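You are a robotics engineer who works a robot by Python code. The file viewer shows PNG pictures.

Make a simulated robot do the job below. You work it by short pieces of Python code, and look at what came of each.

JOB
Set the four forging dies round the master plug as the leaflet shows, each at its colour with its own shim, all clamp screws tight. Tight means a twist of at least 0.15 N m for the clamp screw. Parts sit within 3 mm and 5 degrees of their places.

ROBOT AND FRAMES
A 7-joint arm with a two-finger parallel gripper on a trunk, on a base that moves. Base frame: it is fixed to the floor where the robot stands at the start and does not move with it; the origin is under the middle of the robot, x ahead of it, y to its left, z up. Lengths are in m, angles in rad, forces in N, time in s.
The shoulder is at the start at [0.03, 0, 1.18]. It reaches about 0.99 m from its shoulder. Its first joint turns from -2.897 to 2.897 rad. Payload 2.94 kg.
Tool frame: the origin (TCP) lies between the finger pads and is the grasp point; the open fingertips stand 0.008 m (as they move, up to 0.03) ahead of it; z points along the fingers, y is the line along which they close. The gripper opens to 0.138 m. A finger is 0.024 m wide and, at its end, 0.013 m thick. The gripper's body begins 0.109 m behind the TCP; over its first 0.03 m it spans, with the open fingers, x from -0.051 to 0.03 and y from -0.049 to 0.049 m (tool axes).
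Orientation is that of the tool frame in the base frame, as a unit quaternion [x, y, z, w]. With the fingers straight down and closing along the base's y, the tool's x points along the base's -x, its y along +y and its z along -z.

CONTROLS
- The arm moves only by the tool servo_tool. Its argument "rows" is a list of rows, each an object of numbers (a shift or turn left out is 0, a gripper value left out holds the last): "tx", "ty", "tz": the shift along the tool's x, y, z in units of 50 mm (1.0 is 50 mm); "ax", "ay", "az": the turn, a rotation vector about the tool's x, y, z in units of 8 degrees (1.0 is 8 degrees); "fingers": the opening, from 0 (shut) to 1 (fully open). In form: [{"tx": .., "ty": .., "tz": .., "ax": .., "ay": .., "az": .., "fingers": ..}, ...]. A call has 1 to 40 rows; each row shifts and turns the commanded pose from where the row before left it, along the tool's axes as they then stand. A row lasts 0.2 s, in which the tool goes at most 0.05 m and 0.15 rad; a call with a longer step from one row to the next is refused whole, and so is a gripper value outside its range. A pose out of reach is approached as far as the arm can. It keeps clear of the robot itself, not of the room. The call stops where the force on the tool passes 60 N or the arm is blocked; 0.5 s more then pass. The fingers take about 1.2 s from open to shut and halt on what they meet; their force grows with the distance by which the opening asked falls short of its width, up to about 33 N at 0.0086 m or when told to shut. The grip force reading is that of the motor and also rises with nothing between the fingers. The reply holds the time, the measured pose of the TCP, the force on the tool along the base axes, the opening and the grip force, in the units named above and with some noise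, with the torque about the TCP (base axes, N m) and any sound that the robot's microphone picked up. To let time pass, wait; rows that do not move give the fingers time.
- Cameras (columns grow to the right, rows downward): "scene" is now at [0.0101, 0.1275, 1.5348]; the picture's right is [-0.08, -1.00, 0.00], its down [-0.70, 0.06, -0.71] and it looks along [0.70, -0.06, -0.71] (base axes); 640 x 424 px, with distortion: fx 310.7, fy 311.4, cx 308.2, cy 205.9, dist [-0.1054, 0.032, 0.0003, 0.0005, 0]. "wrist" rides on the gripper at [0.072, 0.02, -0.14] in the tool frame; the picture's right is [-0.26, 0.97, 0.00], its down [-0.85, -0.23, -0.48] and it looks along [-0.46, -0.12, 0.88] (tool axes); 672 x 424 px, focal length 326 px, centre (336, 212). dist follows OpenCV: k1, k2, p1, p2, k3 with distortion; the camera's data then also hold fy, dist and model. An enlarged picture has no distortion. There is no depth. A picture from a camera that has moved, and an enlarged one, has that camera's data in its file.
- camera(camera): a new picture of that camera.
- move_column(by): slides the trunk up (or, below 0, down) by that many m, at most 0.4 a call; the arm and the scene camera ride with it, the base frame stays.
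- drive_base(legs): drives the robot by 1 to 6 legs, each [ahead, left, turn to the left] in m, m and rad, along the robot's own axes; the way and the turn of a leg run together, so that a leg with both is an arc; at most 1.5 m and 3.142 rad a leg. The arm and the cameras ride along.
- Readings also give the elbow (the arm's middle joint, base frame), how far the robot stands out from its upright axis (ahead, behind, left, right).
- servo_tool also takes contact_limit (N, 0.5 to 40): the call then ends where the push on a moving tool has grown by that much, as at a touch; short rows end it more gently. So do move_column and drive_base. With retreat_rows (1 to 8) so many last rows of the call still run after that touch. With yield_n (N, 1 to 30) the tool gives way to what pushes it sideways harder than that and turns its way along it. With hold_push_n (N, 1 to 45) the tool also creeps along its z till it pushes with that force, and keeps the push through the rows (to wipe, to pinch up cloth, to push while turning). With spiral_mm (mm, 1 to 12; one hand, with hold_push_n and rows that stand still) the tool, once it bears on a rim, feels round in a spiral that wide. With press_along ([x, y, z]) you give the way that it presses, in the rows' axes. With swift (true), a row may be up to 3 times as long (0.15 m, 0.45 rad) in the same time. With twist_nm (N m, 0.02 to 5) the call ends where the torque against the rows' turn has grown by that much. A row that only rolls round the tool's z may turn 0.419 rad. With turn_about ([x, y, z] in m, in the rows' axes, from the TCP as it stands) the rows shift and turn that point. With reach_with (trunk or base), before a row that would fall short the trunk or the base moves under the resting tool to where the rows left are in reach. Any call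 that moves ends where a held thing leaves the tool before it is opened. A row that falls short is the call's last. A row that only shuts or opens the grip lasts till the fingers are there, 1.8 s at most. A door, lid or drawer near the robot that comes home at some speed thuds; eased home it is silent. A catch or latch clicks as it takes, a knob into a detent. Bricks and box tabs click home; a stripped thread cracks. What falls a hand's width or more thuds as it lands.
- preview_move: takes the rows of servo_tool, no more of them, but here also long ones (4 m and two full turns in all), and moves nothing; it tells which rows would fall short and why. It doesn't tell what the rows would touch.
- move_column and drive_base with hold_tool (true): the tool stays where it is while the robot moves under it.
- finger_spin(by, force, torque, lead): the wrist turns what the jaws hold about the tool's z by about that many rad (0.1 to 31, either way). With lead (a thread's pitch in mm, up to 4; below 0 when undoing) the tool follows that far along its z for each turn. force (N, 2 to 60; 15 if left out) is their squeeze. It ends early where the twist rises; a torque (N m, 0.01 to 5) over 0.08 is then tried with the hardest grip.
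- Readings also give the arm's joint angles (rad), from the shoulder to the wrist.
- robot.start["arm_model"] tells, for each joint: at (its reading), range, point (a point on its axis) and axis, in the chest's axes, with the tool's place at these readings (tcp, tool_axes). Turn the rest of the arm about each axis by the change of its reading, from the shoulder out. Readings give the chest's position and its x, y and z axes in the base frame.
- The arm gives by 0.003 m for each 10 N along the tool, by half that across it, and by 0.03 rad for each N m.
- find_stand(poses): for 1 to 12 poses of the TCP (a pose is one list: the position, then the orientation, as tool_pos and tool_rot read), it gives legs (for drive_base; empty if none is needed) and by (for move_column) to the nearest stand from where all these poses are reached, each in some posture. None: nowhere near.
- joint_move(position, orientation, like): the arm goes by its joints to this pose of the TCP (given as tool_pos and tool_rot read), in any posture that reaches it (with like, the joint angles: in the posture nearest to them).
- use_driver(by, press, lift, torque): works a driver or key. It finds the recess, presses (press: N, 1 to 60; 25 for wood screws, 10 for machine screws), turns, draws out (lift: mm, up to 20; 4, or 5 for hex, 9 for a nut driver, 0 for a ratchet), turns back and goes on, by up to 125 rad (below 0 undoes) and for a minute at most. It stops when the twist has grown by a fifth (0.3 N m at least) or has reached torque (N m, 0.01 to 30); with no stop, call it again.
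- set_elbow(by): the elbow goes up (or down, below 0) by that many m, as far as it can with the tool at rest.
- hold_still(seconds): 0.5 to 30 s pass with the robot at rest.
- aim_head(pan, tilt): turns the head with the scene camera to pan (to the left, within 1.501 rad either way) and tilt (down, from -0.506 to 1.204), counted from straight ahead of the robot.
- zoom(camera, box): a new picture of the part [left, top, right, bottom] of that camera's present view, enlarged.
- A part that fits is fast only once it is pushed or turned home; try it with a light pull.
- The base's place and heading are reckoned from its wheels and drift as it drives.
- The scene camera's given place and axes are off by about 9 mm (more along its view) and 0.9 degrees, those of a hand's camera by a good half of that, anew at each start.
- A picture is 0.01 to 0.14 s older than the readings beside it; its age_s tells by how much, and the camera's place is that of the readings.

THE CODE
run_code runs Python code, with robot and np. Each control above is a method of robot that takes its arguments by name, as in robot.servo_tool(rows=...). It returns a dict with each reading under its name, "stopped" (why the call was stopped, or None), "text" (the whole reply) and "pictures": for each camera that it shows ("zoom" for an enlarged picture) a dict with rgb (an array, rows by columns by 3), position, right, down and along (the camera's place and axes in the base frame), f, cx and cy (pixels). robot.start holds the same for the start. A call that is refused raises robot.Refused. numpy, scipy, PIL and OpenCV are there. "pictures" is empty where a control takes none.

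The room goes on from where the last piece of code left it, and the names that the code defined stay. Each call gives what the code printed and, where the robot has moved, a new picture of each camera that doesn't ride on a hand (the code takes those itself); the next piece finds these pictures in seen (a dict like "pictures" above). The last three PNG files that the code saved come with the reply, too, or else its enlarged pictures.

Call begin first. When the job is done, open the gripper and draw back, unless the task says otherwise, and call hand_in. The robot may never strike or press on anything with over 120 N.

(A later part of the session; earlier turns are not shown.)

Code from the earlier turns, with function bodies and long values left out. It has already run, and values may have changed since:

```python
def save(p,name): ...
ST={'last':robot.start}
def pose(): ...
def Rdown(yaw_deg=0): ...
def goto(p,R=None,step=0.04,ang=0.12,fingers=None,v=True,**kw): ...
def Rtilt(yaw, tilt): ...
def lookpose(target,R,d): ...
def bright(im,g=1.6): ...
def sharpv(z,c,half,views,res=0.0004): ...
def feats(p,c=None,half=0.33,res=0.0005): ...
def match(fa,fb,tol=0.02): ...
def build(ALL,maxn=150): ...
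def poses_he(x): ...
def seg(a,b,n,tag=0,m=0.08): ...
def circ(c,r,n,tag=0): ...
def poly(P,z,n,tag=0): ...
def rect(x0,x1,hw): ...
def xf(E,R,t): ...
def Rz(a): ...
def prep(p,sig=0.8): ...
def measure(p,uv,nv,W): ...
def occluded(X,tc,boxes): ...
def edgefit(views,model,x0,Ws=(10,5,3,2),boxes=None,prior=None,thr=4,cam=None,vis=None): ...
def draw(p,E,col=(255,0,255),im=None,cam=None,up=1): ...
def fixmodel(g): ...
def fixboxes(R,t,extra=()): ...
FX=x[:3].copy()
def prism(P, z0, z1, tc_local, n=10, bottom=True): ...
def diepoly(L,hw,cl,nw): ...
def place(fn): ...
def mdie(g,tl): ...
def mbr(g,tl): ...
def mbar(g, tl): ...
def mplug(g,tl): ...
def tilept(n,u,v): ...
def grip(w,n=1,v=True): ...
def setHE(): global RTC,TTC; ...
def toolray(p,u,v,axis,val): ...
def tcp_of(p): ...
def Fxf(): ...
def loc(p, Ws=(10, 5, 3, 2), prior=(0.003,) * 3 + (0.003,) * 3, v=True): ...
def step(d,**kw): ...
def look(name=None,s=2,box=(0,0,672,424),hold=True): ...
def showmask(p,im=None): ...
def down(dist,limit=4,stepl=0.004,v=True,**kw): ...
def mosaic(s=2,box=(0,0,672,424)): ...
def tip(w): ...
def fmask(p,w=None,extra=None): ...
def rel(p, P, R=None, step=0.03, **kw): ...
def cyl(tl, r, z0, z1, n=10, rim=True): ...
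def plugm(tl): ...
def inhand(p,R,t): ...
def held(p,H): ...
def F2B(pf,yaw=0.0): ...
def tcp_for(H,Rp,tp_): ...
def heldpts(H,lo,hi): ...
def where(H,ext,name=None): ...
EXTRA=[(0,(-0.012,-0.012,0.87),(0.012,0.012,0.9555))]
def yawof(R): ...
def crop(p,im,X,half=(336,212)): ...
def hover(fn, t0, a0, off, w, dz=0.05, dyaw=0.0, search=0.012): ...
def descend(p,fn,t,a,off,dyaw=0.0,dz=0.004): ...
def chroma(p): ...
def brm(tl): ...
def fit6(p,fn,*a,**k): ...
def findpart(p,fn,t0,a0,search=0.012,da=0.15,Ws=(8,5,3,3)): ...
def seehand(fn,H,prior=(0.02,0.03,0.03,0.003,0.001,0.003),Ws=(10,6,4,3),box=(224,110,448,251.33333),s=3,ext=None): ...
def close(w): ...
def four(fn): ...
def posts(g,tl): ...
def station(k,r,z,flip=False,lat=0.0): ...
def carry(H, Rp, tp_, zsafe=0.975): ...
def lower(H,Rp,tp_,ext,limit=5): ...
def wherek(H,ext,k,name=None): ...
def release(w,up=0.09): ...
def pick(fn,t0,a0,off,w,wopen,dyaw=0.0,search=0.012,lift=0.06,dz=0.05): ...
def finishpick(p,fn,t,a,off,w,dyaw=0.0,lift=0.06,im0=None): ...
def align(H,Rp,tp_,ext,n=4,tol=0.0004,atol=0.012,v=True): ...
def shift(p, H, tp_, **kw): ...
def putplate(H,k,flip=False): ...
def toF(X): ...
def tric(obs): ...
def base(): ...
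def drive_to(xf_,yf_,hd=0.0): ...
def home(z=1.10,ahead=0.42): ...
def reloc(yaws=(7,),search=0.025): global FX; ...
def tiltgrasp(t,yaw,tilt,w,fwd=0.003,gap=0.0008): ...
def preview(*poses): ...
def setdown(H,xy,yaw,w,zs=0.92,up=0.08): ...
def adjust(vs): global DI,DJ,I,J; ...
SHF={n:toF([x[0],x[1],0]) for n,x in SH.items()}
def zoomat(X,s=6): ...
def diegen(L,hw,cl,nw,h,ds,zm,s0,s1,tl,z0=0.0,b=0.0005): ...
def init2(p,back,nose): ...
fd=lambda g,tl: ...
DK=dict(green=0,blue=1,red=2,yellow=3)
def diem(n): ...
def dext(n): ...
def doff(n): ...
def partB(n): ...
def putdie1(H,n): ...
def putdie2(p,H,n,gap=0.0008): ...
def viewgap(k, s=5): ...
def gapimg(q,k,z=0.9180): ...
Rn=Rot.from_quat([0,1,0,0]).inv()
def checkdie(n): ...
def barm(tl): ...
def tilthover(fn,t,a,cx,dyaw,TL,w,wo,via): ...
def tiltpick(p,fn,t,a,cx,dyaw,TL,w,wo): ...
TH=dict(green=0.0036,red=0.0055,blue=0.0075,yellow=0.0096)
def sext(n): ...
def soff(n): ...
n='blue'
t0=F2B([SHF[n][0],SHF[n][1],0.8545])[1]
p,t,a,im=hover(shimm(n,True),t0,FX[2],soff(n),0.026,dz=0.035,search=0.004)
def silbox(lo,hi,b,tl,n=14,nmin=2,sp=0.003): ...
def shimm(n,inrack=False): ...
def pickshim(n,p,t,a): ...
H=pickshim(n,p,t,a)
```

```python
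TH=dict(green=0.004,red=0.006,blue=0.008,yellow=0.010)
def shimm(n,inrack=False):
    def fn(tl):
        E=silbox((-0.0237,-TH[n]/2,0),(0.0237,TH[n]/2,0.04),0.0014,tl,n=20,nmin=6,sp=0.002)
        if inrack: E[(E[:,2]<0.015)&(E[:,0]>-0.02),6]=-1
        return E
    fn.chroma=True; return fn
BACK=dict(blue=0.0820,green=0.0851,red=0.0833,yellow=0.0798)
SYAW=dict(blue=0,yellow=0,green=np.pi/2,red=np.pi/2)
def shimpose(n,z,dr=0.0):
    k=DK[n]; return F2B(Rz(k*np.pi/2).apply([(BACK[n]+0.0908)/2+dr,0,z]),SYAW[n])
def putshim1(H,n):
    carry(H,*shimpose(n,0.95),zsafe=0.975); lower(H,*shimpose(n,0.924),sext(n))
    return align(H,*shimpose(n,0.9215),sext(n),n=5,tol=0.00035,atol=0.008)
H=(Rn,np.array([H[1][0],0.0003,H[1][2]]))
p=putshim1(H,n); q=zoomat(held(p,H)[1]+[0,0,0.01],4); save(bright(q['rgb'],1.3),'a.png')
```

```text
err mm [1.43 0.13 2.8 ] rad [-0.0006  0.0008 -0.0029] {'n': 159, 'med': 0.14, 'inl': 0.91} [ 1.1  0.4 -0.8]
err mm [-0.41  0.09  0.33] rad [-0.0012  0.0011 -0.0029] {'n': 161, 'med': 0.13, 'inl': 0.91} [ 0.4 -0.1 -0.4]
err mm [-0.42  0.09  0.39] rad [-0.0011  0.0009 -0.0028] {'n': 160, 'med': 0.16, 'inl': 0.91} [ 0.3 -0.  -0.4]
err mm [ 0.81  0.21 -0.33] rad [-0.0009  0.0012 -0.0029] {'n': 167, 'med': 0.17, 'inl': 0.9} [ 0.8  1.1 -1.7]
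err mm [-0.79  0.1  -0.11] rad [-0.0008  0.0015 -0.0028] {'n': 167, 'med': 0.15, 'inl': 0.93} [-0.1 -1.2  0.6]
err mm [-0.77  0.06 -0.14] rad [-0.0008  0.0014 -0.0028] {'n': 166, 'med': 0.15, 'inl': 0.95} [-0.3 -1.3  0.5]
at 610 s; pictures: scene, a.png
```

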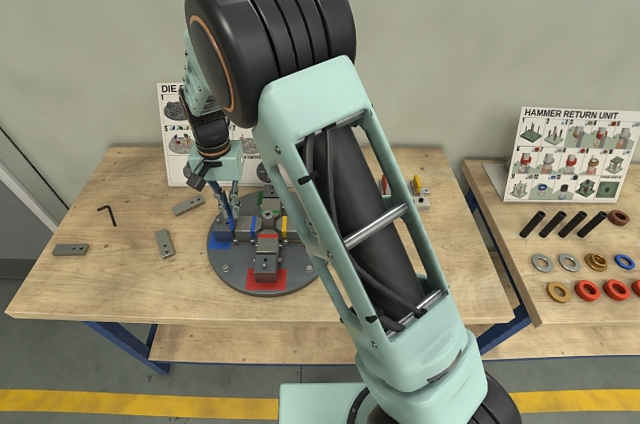

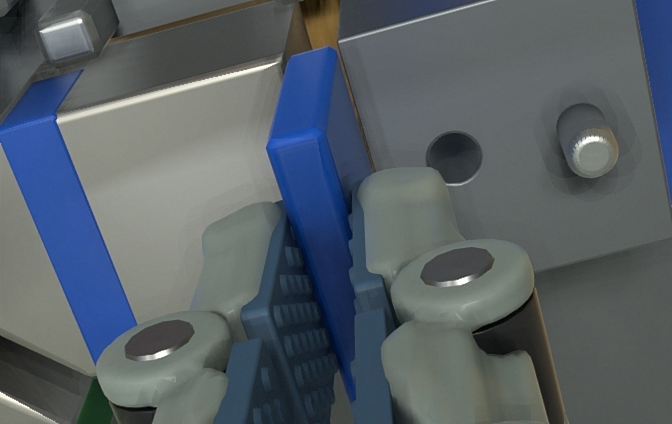

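```python
def shimerr(H,n,z=0):
    p=look(); fmask(p,extra=heldpts(H,*sext(n))); x,info=loc(p,v=False); Rp,tp_=shimpose(n,0); Rh,th=held(p,H); e=Rp.inv().apply(th-tp_)
    print('along,across,z mm',(e*1000).round(2).tolist(),(Rh*Rp.inv()).as_rotvec().round(4).tolist(),info['inl'],'F',ST['last'].get('mean force')); return p,e,Rp
down(0.008,limit=4,stepl=0.002,v=False); p,e,Rp=shimerr(H,n); print(ST['last']['stopped'])
q=zoomat(held(p,H)[1]+[0,0,0.02],4); save(bright(q['rgb'],1.3),'a.png')
```

```text
along,across,z mm [-0.51, -0.25, 912.9] [-0.0017, 0.0011, -0.0025] 0.91 F [0.42, -0.23, -1.49]
None
at 612 s; pictures: scene, a.png
```

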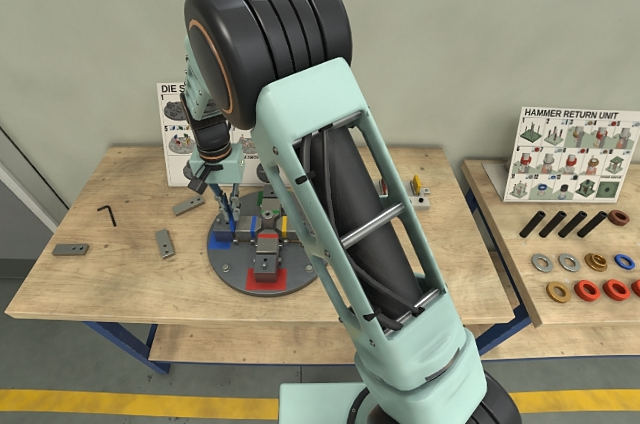

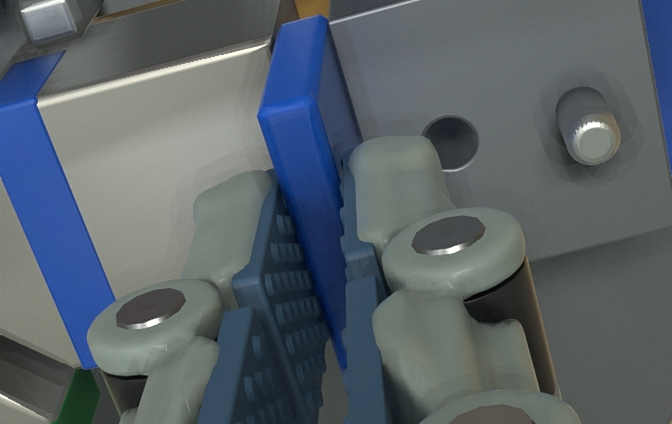

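```python
def putshim2(p,H,n):
    zb=0.9187+0.0014-(H[1][2]-tip(TH[n]))
    shift(p,H,shimpose(n,0.900)[1],contact_limit=5,step=0.003); p,e,Rp=shimerr(H,n)
    shift(p,H,shimpose(n,zb)[1],contact_limit=5,step=0.002); p,e,Rp=shimerr(H,n); print('aim',zb)
    return p,e
p,e=putshim2(p,H,n)
if abs(e[0])<0.0009 and e[2]<0.8915:
    release(TH[n]+0.005,0.05)
    q=zoomat(shimpose(n,0.918)[1],4); save(bright(q['rgb'],1.3),'a.png')
```

```text
along,across,z mm [-0.31, -0.29, 899.99] [-0.0009, 0.0005, -0.0027] 0.92 F [0.12, -0.14, -1.19]
along,across,z mm [0.77, -0.28, 889.97] [0.0002, 0.0006, -0.0025] 0.93 F [0.0, -0.42, -0.81]
aim 0.8894834874719434
at 619 s; pictures: scene, a.png
```

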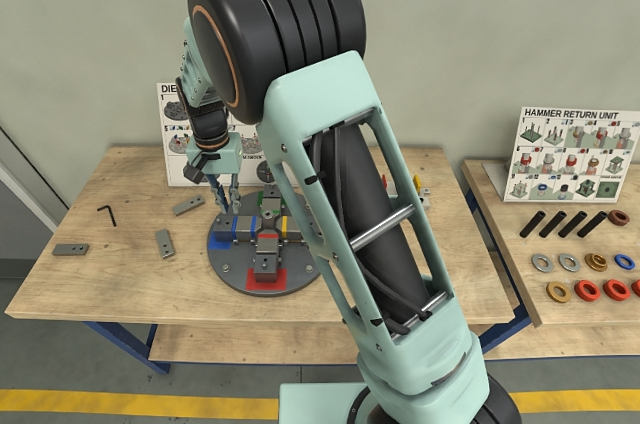

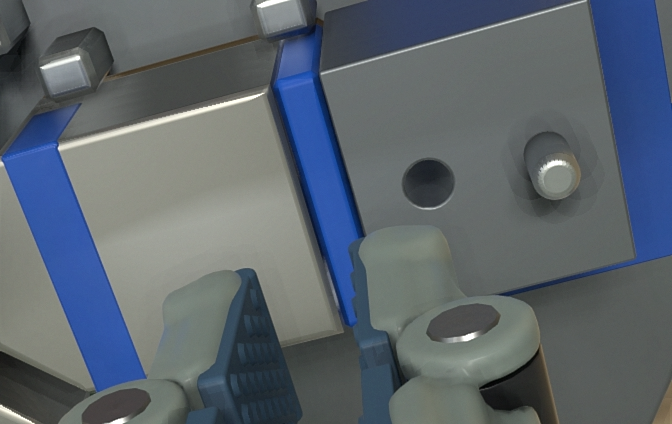

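```python
def getshim(n):
    t0=F2B([SHF[n][0],SHF[n][1],0.8545])[1]
    p,t,a,im=hover(shimm(n,True),t0,FX[2],soff(n),TH[n]+0.016,dz=0.035,search=0.003)
    H=pickshim(n,p,t,a); return (Rn,np.array([H[1][0],0.0003,H[1][2]]))
def soff(n): return np.array([0,0,0.040-0.008+tip(TH[n])])
def stages(H,Rp,xy,zs,ext,limit=5,atol=0.006):
    # correct sideways while going down, which avoids the arm's dead band
    for z in list(zs)+[None]:
        p=look(); fmask(p,extra=heldpts(H,*ext)); x,info=loc(p,v=False); assert info['inl']>0.6 and info['n']>40,info
        Rh,th=held(p,H); e=Rp.inv().apply(th-np.r_[xy[:2],0]); ea=(Rh*Rp.inv()).as_rotvec()
        print('err mm',(e*1000).round(2).tolist(),ea.round(4).tolist(),info['inl'],ST['last'].get('mean force'))
        if z is None: break
        tg=np.r_[xy[:2],z]
        r=rel(p,*tcp_for(H,Rp,tg),contact_limit=limit,step=0.01) if np.linalg.norm(ea)>atol else shift(p,H,tg,contact_limit=limit,step=0.01)
        if r['stopped']: zs=[]; p=look(); fmask(p,extra=heldpts(H,*ext)); loc(p,v=False); Rh,th=held(p,H); e=Rp.inv().apply(th-np.r_[xy[:2],0]); print('after stop',(e*1000).round(2)); break
    return p,e
def putshim1(H,n):
    carry(H,*shimpose(n,0.95),zsafe=0.975)
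    return stages(H,*shimpose(n,0),[0.945,0.933,0.926,0.9215],sext(n))
n='green'; H=getshim(n)
p,e=putshim1(H,n); q=zoomat(held(p,H)[1]+[0,0,0.01],4); save(bright(q['rgb'],1.3),'b.png')
```

```text
part [ 0.9761 -0.2537  0.8545] 6.72 {'n': 39, 'med': 0.06, 'inl': 1.0, 'dz': np.float64(-0.0)} moved [1.5 0.1 0. ]
[ 0.184  -0.2747  0.8545] {'n': 40, 'med': 0.06, 'inl': 1.0, 'dz': np.float64(-0.0)}
[ 0.1842 -0.2756  0.8545] {'n': 35, 'med': 0.11, 'inl': 1.0, 'dz': np.float64(0.0)} [ 1.1 -1.6  4.1]
[ 0.1846 -0.2755  0.8545] {'n': 33, 'med': 0.12, 'inl': 1.0, 'dz': np.float64(0.0)} [ 0.3  0.2 -0.3]
from before the grip [ 0.55376309  0.2        57.46757397]
t 628.6 pos [0.9757, -0.2523, 0.9127] rot [-0.057, 0.998, -0.001, 0.001] F [-0.3, 0.5, -0.5] M [-0.01, 0.0, 0.02] open 0.0041 grip 30.5 stopped None
t 630.3 pos [0.9746, -0.2548, 0.9425] rot [-0.057, 0.998, -0.002, 0.001] F [0.3, -0.7, -0.7] M [0.06, -0.03, 0.01] open 0.0041 grip 30.4 stopped None
in hand mm [ 0.56 -0.04 57.45] rv [-0.0022  0.0002  0.0007] {'n': 14, 'med': 0.1, 'inl': 0.86}
err mm [2.38, -1.57, 974.66] [-0.0024, -0.0021, 0.0009] 0.95 [-0.31, -0.01, -0.41]
err mm [-0.26, 0.77, 944.99] [-0.0017, -0.0014, 0.001] 0.91 [-0.06, -0.3, -0.57]
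err mm [0.06, -0.74, 932.33] [-0.0017, -0.001, 0.0002] 0.91 [-0.01, -0.3, -0.53]
err mm [0.11, 0.16, 926.66] [-0.0017, -0.0007, -0.0001] 0.92 [0.22, -0.07, -0.81]
err mm [0.28, -0.07, 921.5] [-0.002, -0.0012, 0.0005] 0.88 [-0.12, -0.03, -0.57]
at 642 s; pictures: scene, a.png, b.png
```

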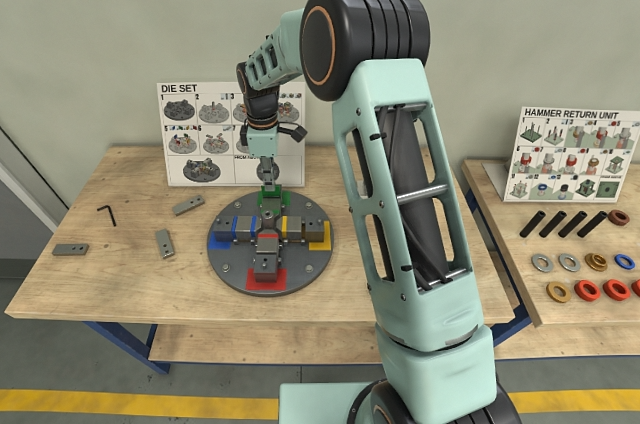

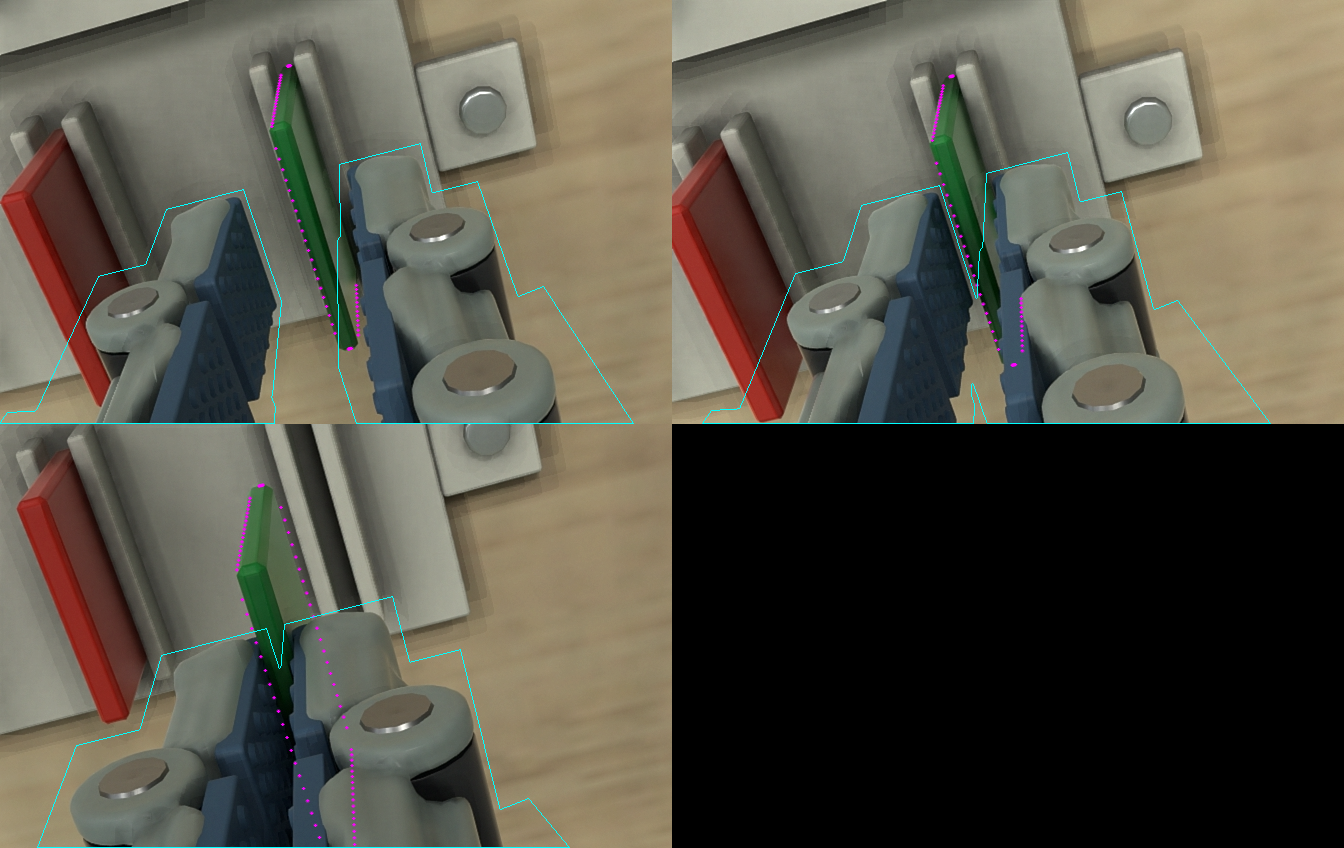

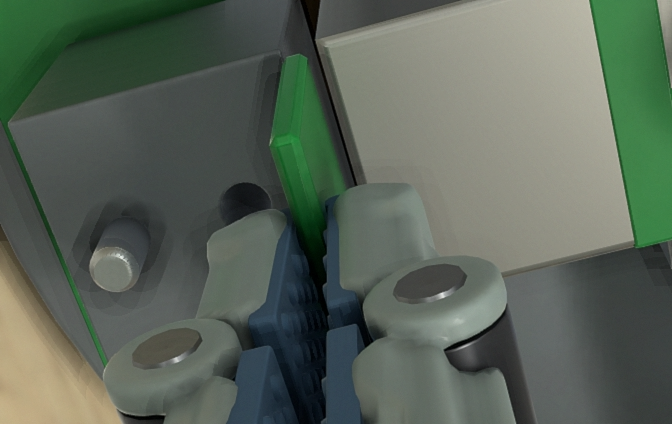

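```python
def putshim2(H,n):
    zb=0.9187+0.0012-(H[1][2]-tip(TH[n]))
    p,e=stages(H,*shimpose(n,0),[0.913,0.903,0.895,zb],sext(n),limit=4,atol=0.02); print('aim',zb)
    if abs(e[0])<0.0009 and e[2]<zb+0.0015:
        release(TH[n]+0.005,0.06); grip(0.04,v=False)
        q=zoomat(shimpose(n,0.918)[1],4); save(bright(q['rgb'],1.3),'c.png'); return True
    q=zoomat(shimpose(n,0.918)[1],4); save(bright(q['rgb'],1.3),'c.png'); print('NOT RELEASED'); return False
putshim2(H,n)
```

```text
err mm [0.19, -0.06, 921.64] [-0.0025, -0.001, 0.0006] 0.88 [-0.04, 0.06, -0.47]
err mm [-0.65, 0.64, 912.47] [-0.0025, -0.001, 0.0004] 0.93 [-0.59, -0.28, -0.59]
err mm [-0.36, -0.35, 903.06] [-0.0016, 0.0013, -0.0] 0.9 [-0.38, -0.15, -0.54]
err mm [0.65, 0.49, 895.54] [-0.0028, -0.0007, 0.0006] 0.84 [-0.03, -0.23, -0.56]
err mm [-0.31, 0.38, 887.45] [-0.0029, -0.0013, -0.0] 0.91 [-0.03, -0.11, 0.57]
aim 0.888222878425188
at 651 s; pictures: scene, c.png
```

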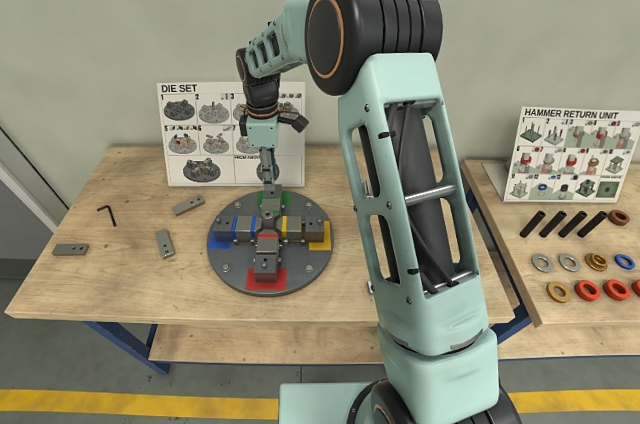

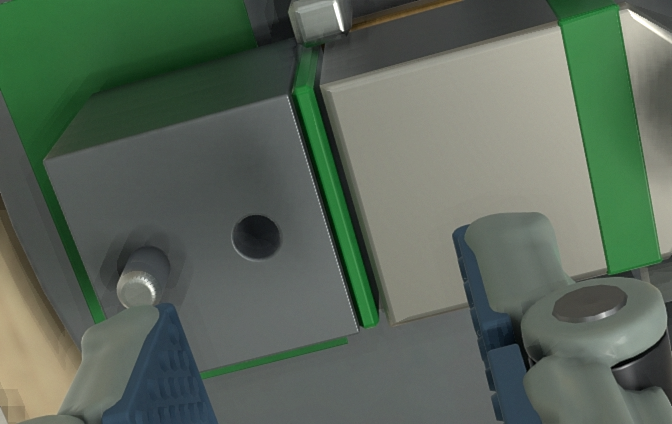

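```python
n='yellow'; H=getshim(n); print(ST['last']['joint angles'])
p,e=putshim1(H,n); q=zoomat(held(p,H)[1]+[0,0,0.01],4); save(bright(q['rgb'],1.3),'b.png')
```

```text
part [ 0.9937 -0.4028  0.8545] 6.96 {'n': 36, 'med': 0.07, 'inl': 0.89, 'dz': np.float64(0.01)} moved [1.1 0.1 0. ]
[ 0.184  -0.4248  0.8545] {'n': 34, 'med': 0.07, 'inl': 0.91, 'dz': np.float64(0.0)}
[ 0.184  -0.4249  0.8545] {'n': 27, 'med': 0.16, 'inl': 0.93, 'dz': np.float64(-0.02)} [ 2.7 -0.7  2.6]
[ 0.1828 -0.4247  0.8545] {'n': 34, 'med': 0.08, 'inl': 1.0, 'dz': np.float64(0.0)} [-0.7  0.2  0.7]
from before the grip [-0.69259825  0.2        59.4432725 ]
t 661.4 pos [0.9925, -0.4017, 0.9137] rot [-0.055, 0.998, -0.002, 0.001] F [0.3, 0.3, 1.0] M [0.0, 0.02, -0.05] open 0.01 grip 33.1 stopped None
t 663.0 pos [0.9929, -0.4031, 0.9437] rot [-0.055, 0.998, -0.002, 0.0] F [0.5, 0.0, -2.1] M [-0.02, 0.0, 0.03] open 0.01 grip 32.8 stopped None
in hand mm [-0.74 -0.24 59.73] rv [-0.0086 -0.0016 -0.0002] {'n': 22, 'med': 0.15, 'inl': 0.95}
[0.234, 1.004, -0.202, 0.901, 0.176, 1.25, -0.384]
err mm [-1.52, -0.81, 974.09] [0.0048, 0.0066, 0.0009] 0.97 [0.17, -0.11, -1.58]
err mm [0.1, -0.11, 945.79] [-0.0028, -0.0027, 0.001] 0.96 [0.0, 0.1, -1.38]
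err mm [0.41, -0.06, 932.68] [-0.0015, -0.0034, 0.0009] 0.93 [0.36, -0.02, -1.18]
err mm [0.12, 0.15, 926.45] [-0.0014, -0.0034, 0.0012] 0.95 [-0.34, -0.36, -1.5]
err mm [0.33, -0.21, 921.51] [-0.002, -0.0029, 0.0006] 0.97 [-0.3, 0.22, -1.19]
at 675 s; pictures: scene, a.png, b.png
```

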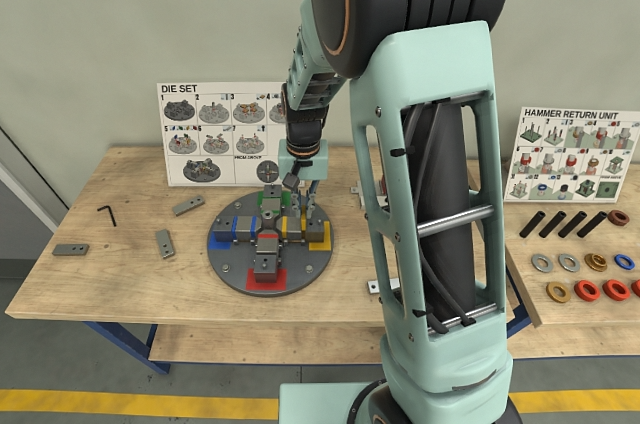

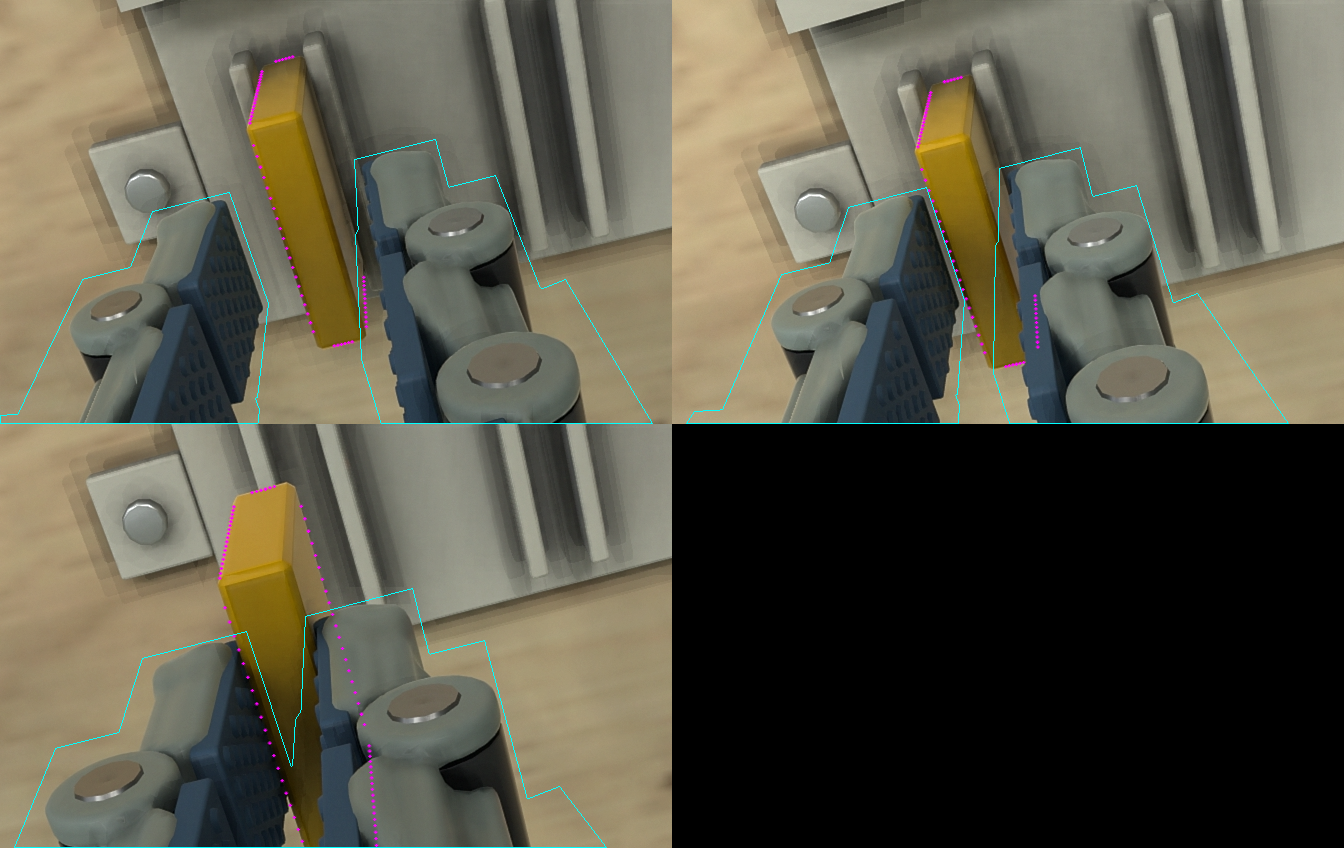

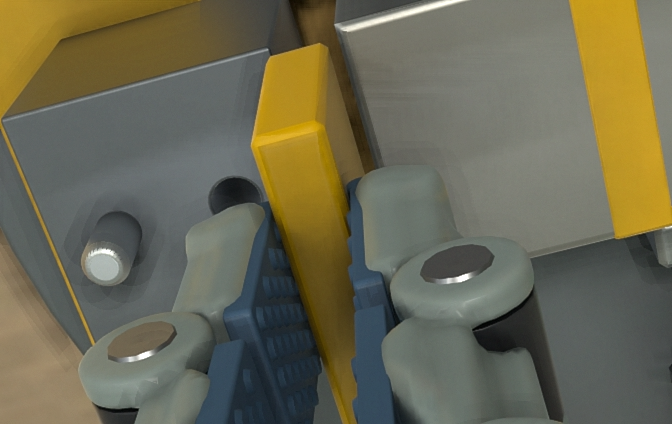

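```python
H=(Rn,np.array([H[1][0],-0.0001,H[1][2]]))
putshim2(H,n)
```

```text
err mm [0.38, -0.58, 921.43] [-0.0017, -0.0034, 0.0003] 0.92 [0.17, -0.37, -1.37]
err mm [-0.3, -0.21, 912.67] [-0.0014, -0.0028, 0.001] 0.96 [0.13, -0.19, -1.34]
err mm [0.91, -0.18, 903.24] [-0.0012, -0.0034, 0.0008] 0.89 [-0.33, 0.14, -1.15]
err mm [-0.75, -0.16, 895.18] [-0.0021, -0.0028, -0.0006] 0.96 [-0.12, 0.07, -0.98]
err mm [0.52, -0.16, 886.98] [-0.0015, -0.0036, 0.0001] 0.92 [-0.28, 0.4, -1.53]
aim 0.8869113103383895
at 684 s; pictures: scene, c.png
```

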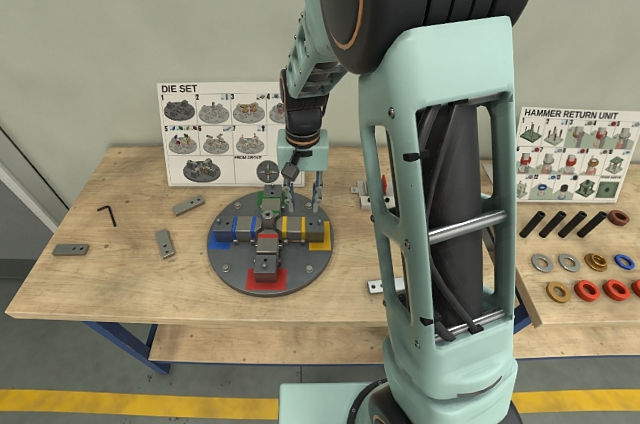

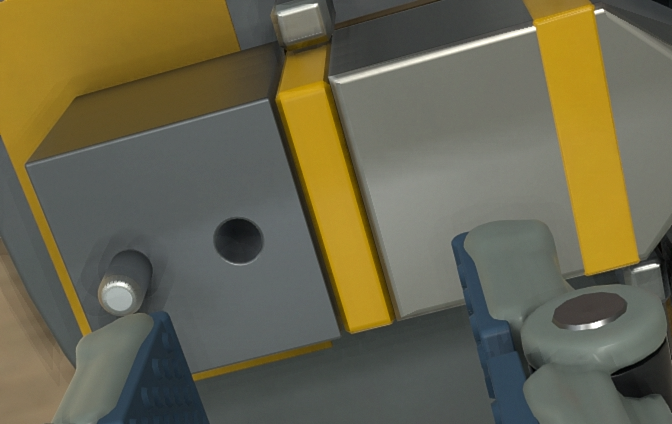

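```python
n='red'; H=getshim(n); H=(Rn,np.array([H[1][0],0.0001,H[1][2]])); print(ST['last']['joint angles'])
p,e=putshim1(H,n); q=zoomat(held(p,H)[1]+[0,0,0.01],4); save(bright(q['rgb'],1.3),'b.png')
```

```text
part [ 0.9804 -0.3042  0.8545] 6.8 {'n': 29, 'med': 0.06, 'inl': 1.0, 'dz': np.float64(-0.01)} moved [-0.2 -0.7  0. ]
[ 0.1823 -0.3253  0.8545] {'n': 31, 'med': 0.1, 'inl': 1.0, 'dz': np.float64(-0.01)}
[ 0.1833 -0.3252  0.8545] {'n': 35, 'med': 0.17, 'inl': 1.0, 'dz': np.float64(-0.05)} [-1.2 -0.2  3.7]
[ 0.1846 -0.3256  0.8545] {'n': 19, 'med': 0.09, 'inl': 1.0, 'dz': np.float64(0.0)} [-1.3  0.8  1.2]
from before the grip [-1.14018009  0.2        59.26255972]
t 692.8 pos [0.9811, -0.3025, 0.9138] rot [-0.058, 0.998, 0.003, 0.0] F [-0.2, -0.5, -0.1] M [-0.02, -0.01, -0.02] open 0.0061 grip 32.6 stopped None
t 694.3 pos [0.98, -0.302, 0.9426] rot [-0.058, 0.998, 0.003, 0.0] F [0.4, 0.0, -1.6] M [0.01, -0.01, -0.03] open 0.0061 grip 32.2 stopped None
in hand mm [-1.09 -0.19 59.05] rv [-0.0004  0.0014  0.0009] {'n': 11, 'med': 0.05, 'inl': 0.82}
[0.091, 0.915, -0.161, 1.072, 0.145, 1.164, -0.239]
err mm [1.36, -3.25, 975.08] [-0.0011, -0.0038, -0.0016] 0.97 [0.03, -0.1, -0.79]
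err mm [0.14, 0.47, 945.88] [-0.0015, -0.0047, -0.0019] 0.94 [0.03, 0.02, -1.03]
err mm [0.2, 0.17, 932.99] [-0.0012, -0.0051, -0.0018] 0.95 [-0.14, 0.4, -0.82]
err mm [-0.65, -0.24, 926.42] [-0.0013, -0.0056, -0.002] 0.92 [-0.26, -0.08, -0.56]
err mm [-0.64, 1.15, 921.57] [-0.0019, 0.0035, -0.0019] 0.96 [0.18, 0.27, -0.61]
at 706 s; pictures: scene, a.png, b.png
```

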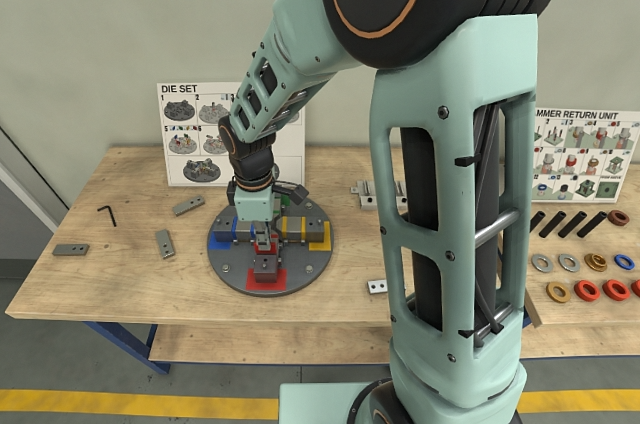

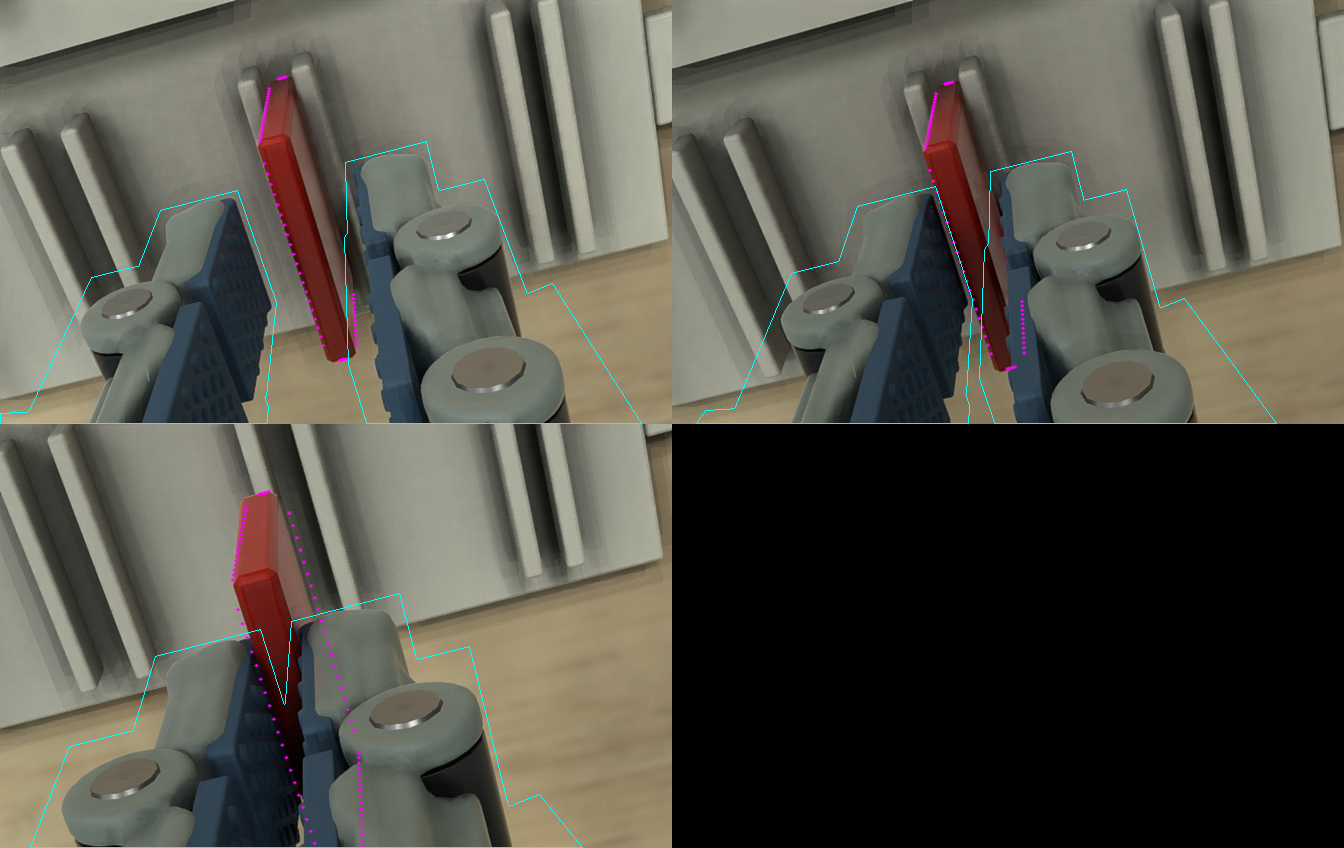

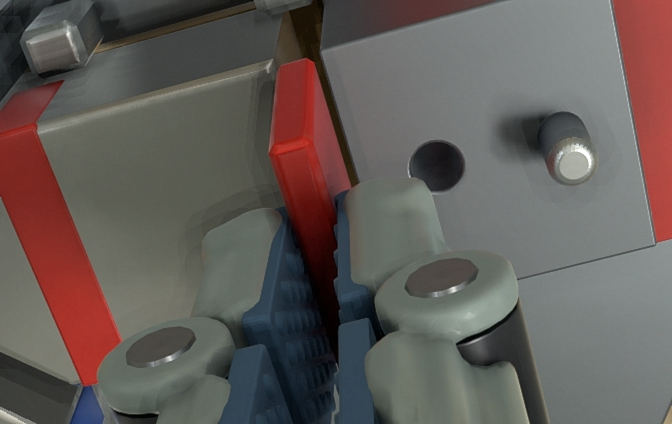

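```python
H=(Rn,np.array([H[1][0],-0.0002,H[1][2]]))
p,e=stages(H,*shimpose(n,0),[0.925,0.9208],sext(n),atol=0.02)
if abs(e[1])<0.0007: putshim2(H,n)
```

```text
err mm [-0.62, 0.83, 921.59] [-0.0021, 0.0035, -0.002] 0.98 [-0.11, 0.02, -0.39]
err mm [0.85, -0.26, 924.62] [-0.0026, 0.0032, -0.0019] 0.94 [-0.26, 0.07, -0.96]
err mm [0.8, -1.27, 921.25] [-0.0023, 0.0035, -0.0019] 0.98 [-0.16, -0.13, -0.37]
at 709 s; pictures: scene, 1773_zoom.png, 1774_zoom.png, 1775_zoom.png
```

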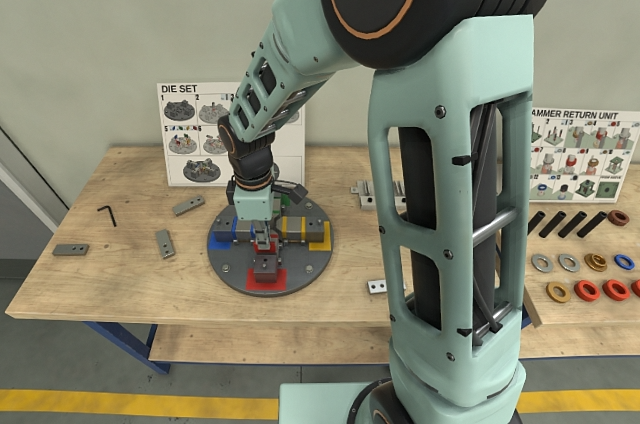

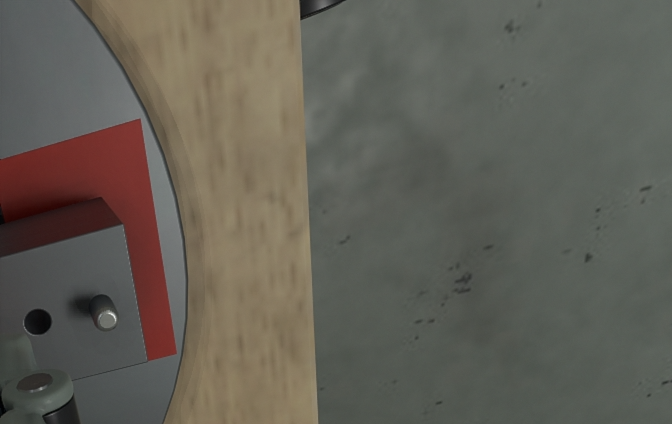

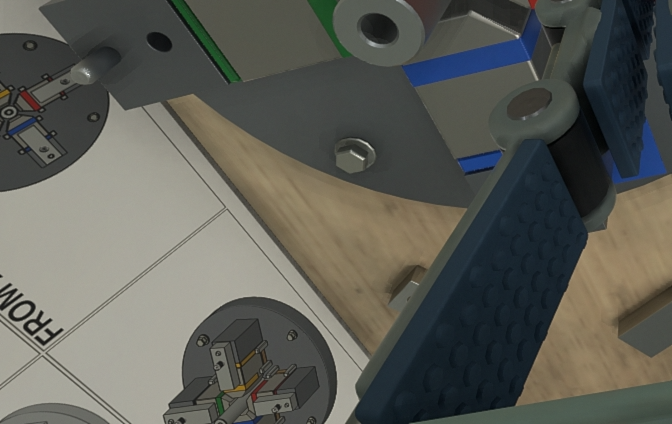

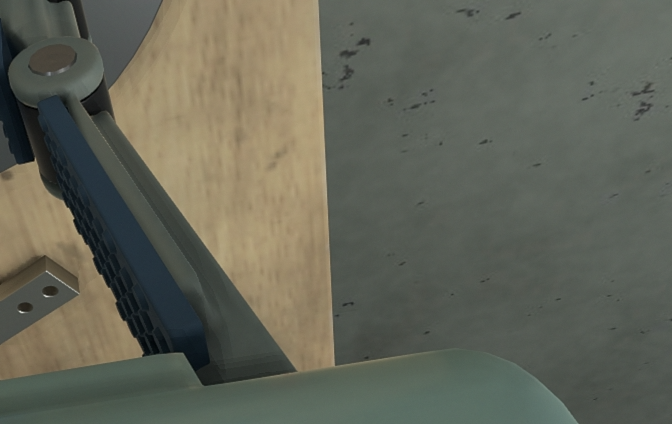

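```python
def settle(H,Rp,tg,ext,tol=(0.0004,0.0004),n=10,gain=0.55,ztol=0.0015):
    for i in range(n+1):
        p=look(); fmask(p,extra=heldpts(H,*ext)); x,info=loc(p,v=False); assert info['inl']>0.6 and info['n']>40,info
        Rh,th=held(p,H); e=Rp.inv().apply(th-tg); print('err mm',(e*1000).round(2).tolist(),info['inl'])
        ok=abs(e[0])<tol[0] and abs(e[1])<tol[1] and abs(e[2])<ztol
        if ok or i==n: break
        g=np.where(abs(e)>0.002,0.9,gain); rel(p,tcp_of(p)[0]-Rp.apply(e*g),contact_limit=5)
    return p,e,ok
p,e,ok=settle(H,*shimpose(n,0.9213),sext(n),tol=(0.0007,0.0005))
if ok:
    down(0.006,limit=4,stepl=0.002,v=False)
    putshim2(H,n)
```

```text
err mm [0.82, -1.28, -0.06] 0.99
err mm [-0.17, -0.37, -0.33] 0.97
err mm [-0.12, 0.78, 915.54] [-0.0018, 0.0033, -0.0019] 0.95 [0.26, -0.11, -0.95]
err mm [0.02, 0.6, 912.24] [-0.0022, 0.0031, -0.0018] 0.96 [0.33, -0.28, -0.81]
err mm [0.1, 0.51, 903.43] [-0.0022, 0.0031, -0.0019] 0.95 [-0.19, 0.3, -0.87]
err mm [0.24, 0.58, 894.44] [-0.0019, 0.0037, -0.0018] 0.96 [0.35, 0.0, -0.62]
err mm [-0.4, -0.52, 887.53] [-0.0015, 0.0036, -0.0024] 0.99 [-0.68, 0.09, -0.81]
aim 0.8869638297588274
at 721 s; pictures: scene, c.png
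```

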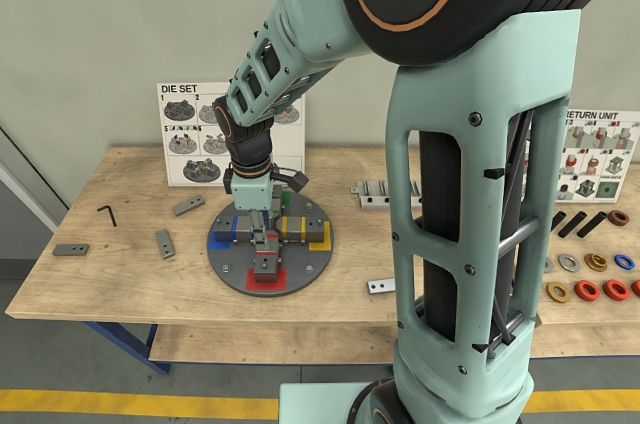

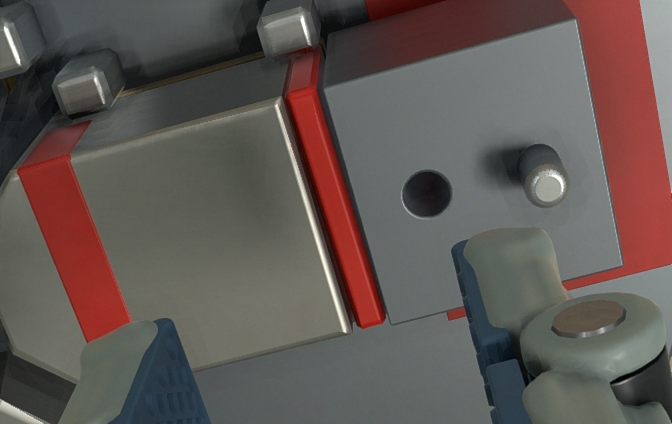

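```python
goto(pose()[0]+[0,0,0.06],fingers=1,v=False)
vs=[]
for yaw,tl in ((80,-8),(7,-15),(-60,-8)):
    R=Rtilt(yaw,tl); goto(lookpose(F2B([0,0,0.91])[1],R,0.135),R,fingers=1,v=False); p=look(); loc(p); vs.append(p)
def inF(k,R,t): return ((Fxf()[0]*Rz(k*np.pi/2)).inv().apply(t-Fxf()[1])*1000).round(2).tolist()
def dietop(n):
    f=diem(n)
    def fn(tl):
        E=f(tl); E[E[:,2]<0.02,6]=-1; return E
    return fn
def shimtop(n):
    def fn(tl): return poly(rect(-0.0232,0.0232,TH[n]/2-0.0005),0.0392,12,1)
    fn.chroma=True; return fn
Es=[]
for n,k in DK.items():
    Rs,t=station(k,BACK[n],0.879,True); R,t,info,E=fit6(vs,dietop(n),Rs,t,prior=(0.01,0.01,0.05,0.003,0.003,0.001),boxes=lambda x:fixboxes(*Fxf(),EXTRA[:1]),Ws=(5,3,2)); print('die',n,inF(k,R,t),(Rs.inv()*R).as_rotvec().round(3),info); Es.append(E)
    Rs,t=shimpose(n,0.879); R,t,info,E=fit6(vs,shimtop(n),Rs,t,prior=(0.001,0.01,0.05,0.003,0.003,0.001),boxes=lambda x:fixboxes(*Fxf(),EXTRA[:1]),Ws=(4,3,2)); print('  shim',inF(k,R,t),(Rs.inv()*R).as_rotvec().round(3),info); Es.append(E)
def plugtop(tl):
    E=plugm(tl); E[E[:,2]<0.052,6]=-1; return E
R,t,info,E=fit6(vs,plugtop,Rz(0),F2B([0,0,0.8705])[1],prior=(0.003,0.003,1e-4,0.003,0.003,0.003),Ws=(5,3,2)); print('plug',inF(0,R,t),R.as_rotvec().round(3),info)
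def dow(g,tl):
    t2=tl-[g[0],0,0]; E=cyl(t2,g[1],0.9185,g[2]-0.002,6,rim=False); E=np.vstack([E,circ((0,0,g[2]),g[3],14,1)]); E[:,0]+=g[0]; return E
x,info=edgefit(vs,four(dow),[0.125,0.004,0.934,0.0028],Ws=(4,3,2)); print('dowel',x.round(5),info)
save(draw(vs[0],np.vstack(Es+[four(dow)(x,vs[0])])),'a.png'); save(bright(vs[1]['rgb'],1.2),'b.png')
```

```text
loc [ 0.26 -0.97 -0.34  0.76  0.59  1.14] {'n': 268, 'med': 0.13, 'inl': 0.99}
loc [-0.24  1.32 -0.93  1.3  -0.79 -0.56] {'n': 304, 'med': 0.14, 'inl': 0.98}
loc [ 1.19 -1.14 -0.57  0.96  0.18  0.72] {'n': 293, 'med': 0.11, 'inl': 0.95}
die green [84.92, 0.95, 878.54] [-0.006 -0.     0.003] {'n': 163, 'med': 0.18, 'inl': 0.89}
  shim [87.88, 1.1, 880.23] [-0.     0.005 -0.002] {'n': 74, 'med': 0.26, 'inl': 0.74}
die blue [81.92, -0.5, 878.66] [ 0.009  0.    -0.012] {'n': 165, 'med': 0.14, 'inl': 0.93}
  shim [86.96, -0.02, 878.61] [-0.    -0.001 -0.003] {'n': 49, 'med': 0.11, 'inl': 0.84}
die red [83.03, 0.09, 878.08] [ 0.01   0.    -0.004] {'n': 163, 'med': 0.2, 'inl': 0.87}
  shim [86.31, 0.21, 878.26] [ 0.    -0.006  0.012] {'n': 79, 'med': 0.18, 'inl': 0.87}
die yellow [79.62, 0.42, 878.42] [-0.017  0.001  0.007] {'n': 153, 'med': 0.17, 'inl': 0.88}
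  shim [84.66, -0.74, 880.37] [-0.    -0.013 -0.003] {'n': 68, 'med': 0.3, 'inl': 0.76}
plug [-0.05, 0.42, 870.59] [0.002 0.    0.   ] {'n': 98, 'med': 0.18, 'inl': 0.81}
dowel [0.12502 0.00395 0.93188 0.00297] {'n': 166, 'med': 0.16, 'inl': 0.94}
at 729 s; pictures: scene, a.png, b.png
```

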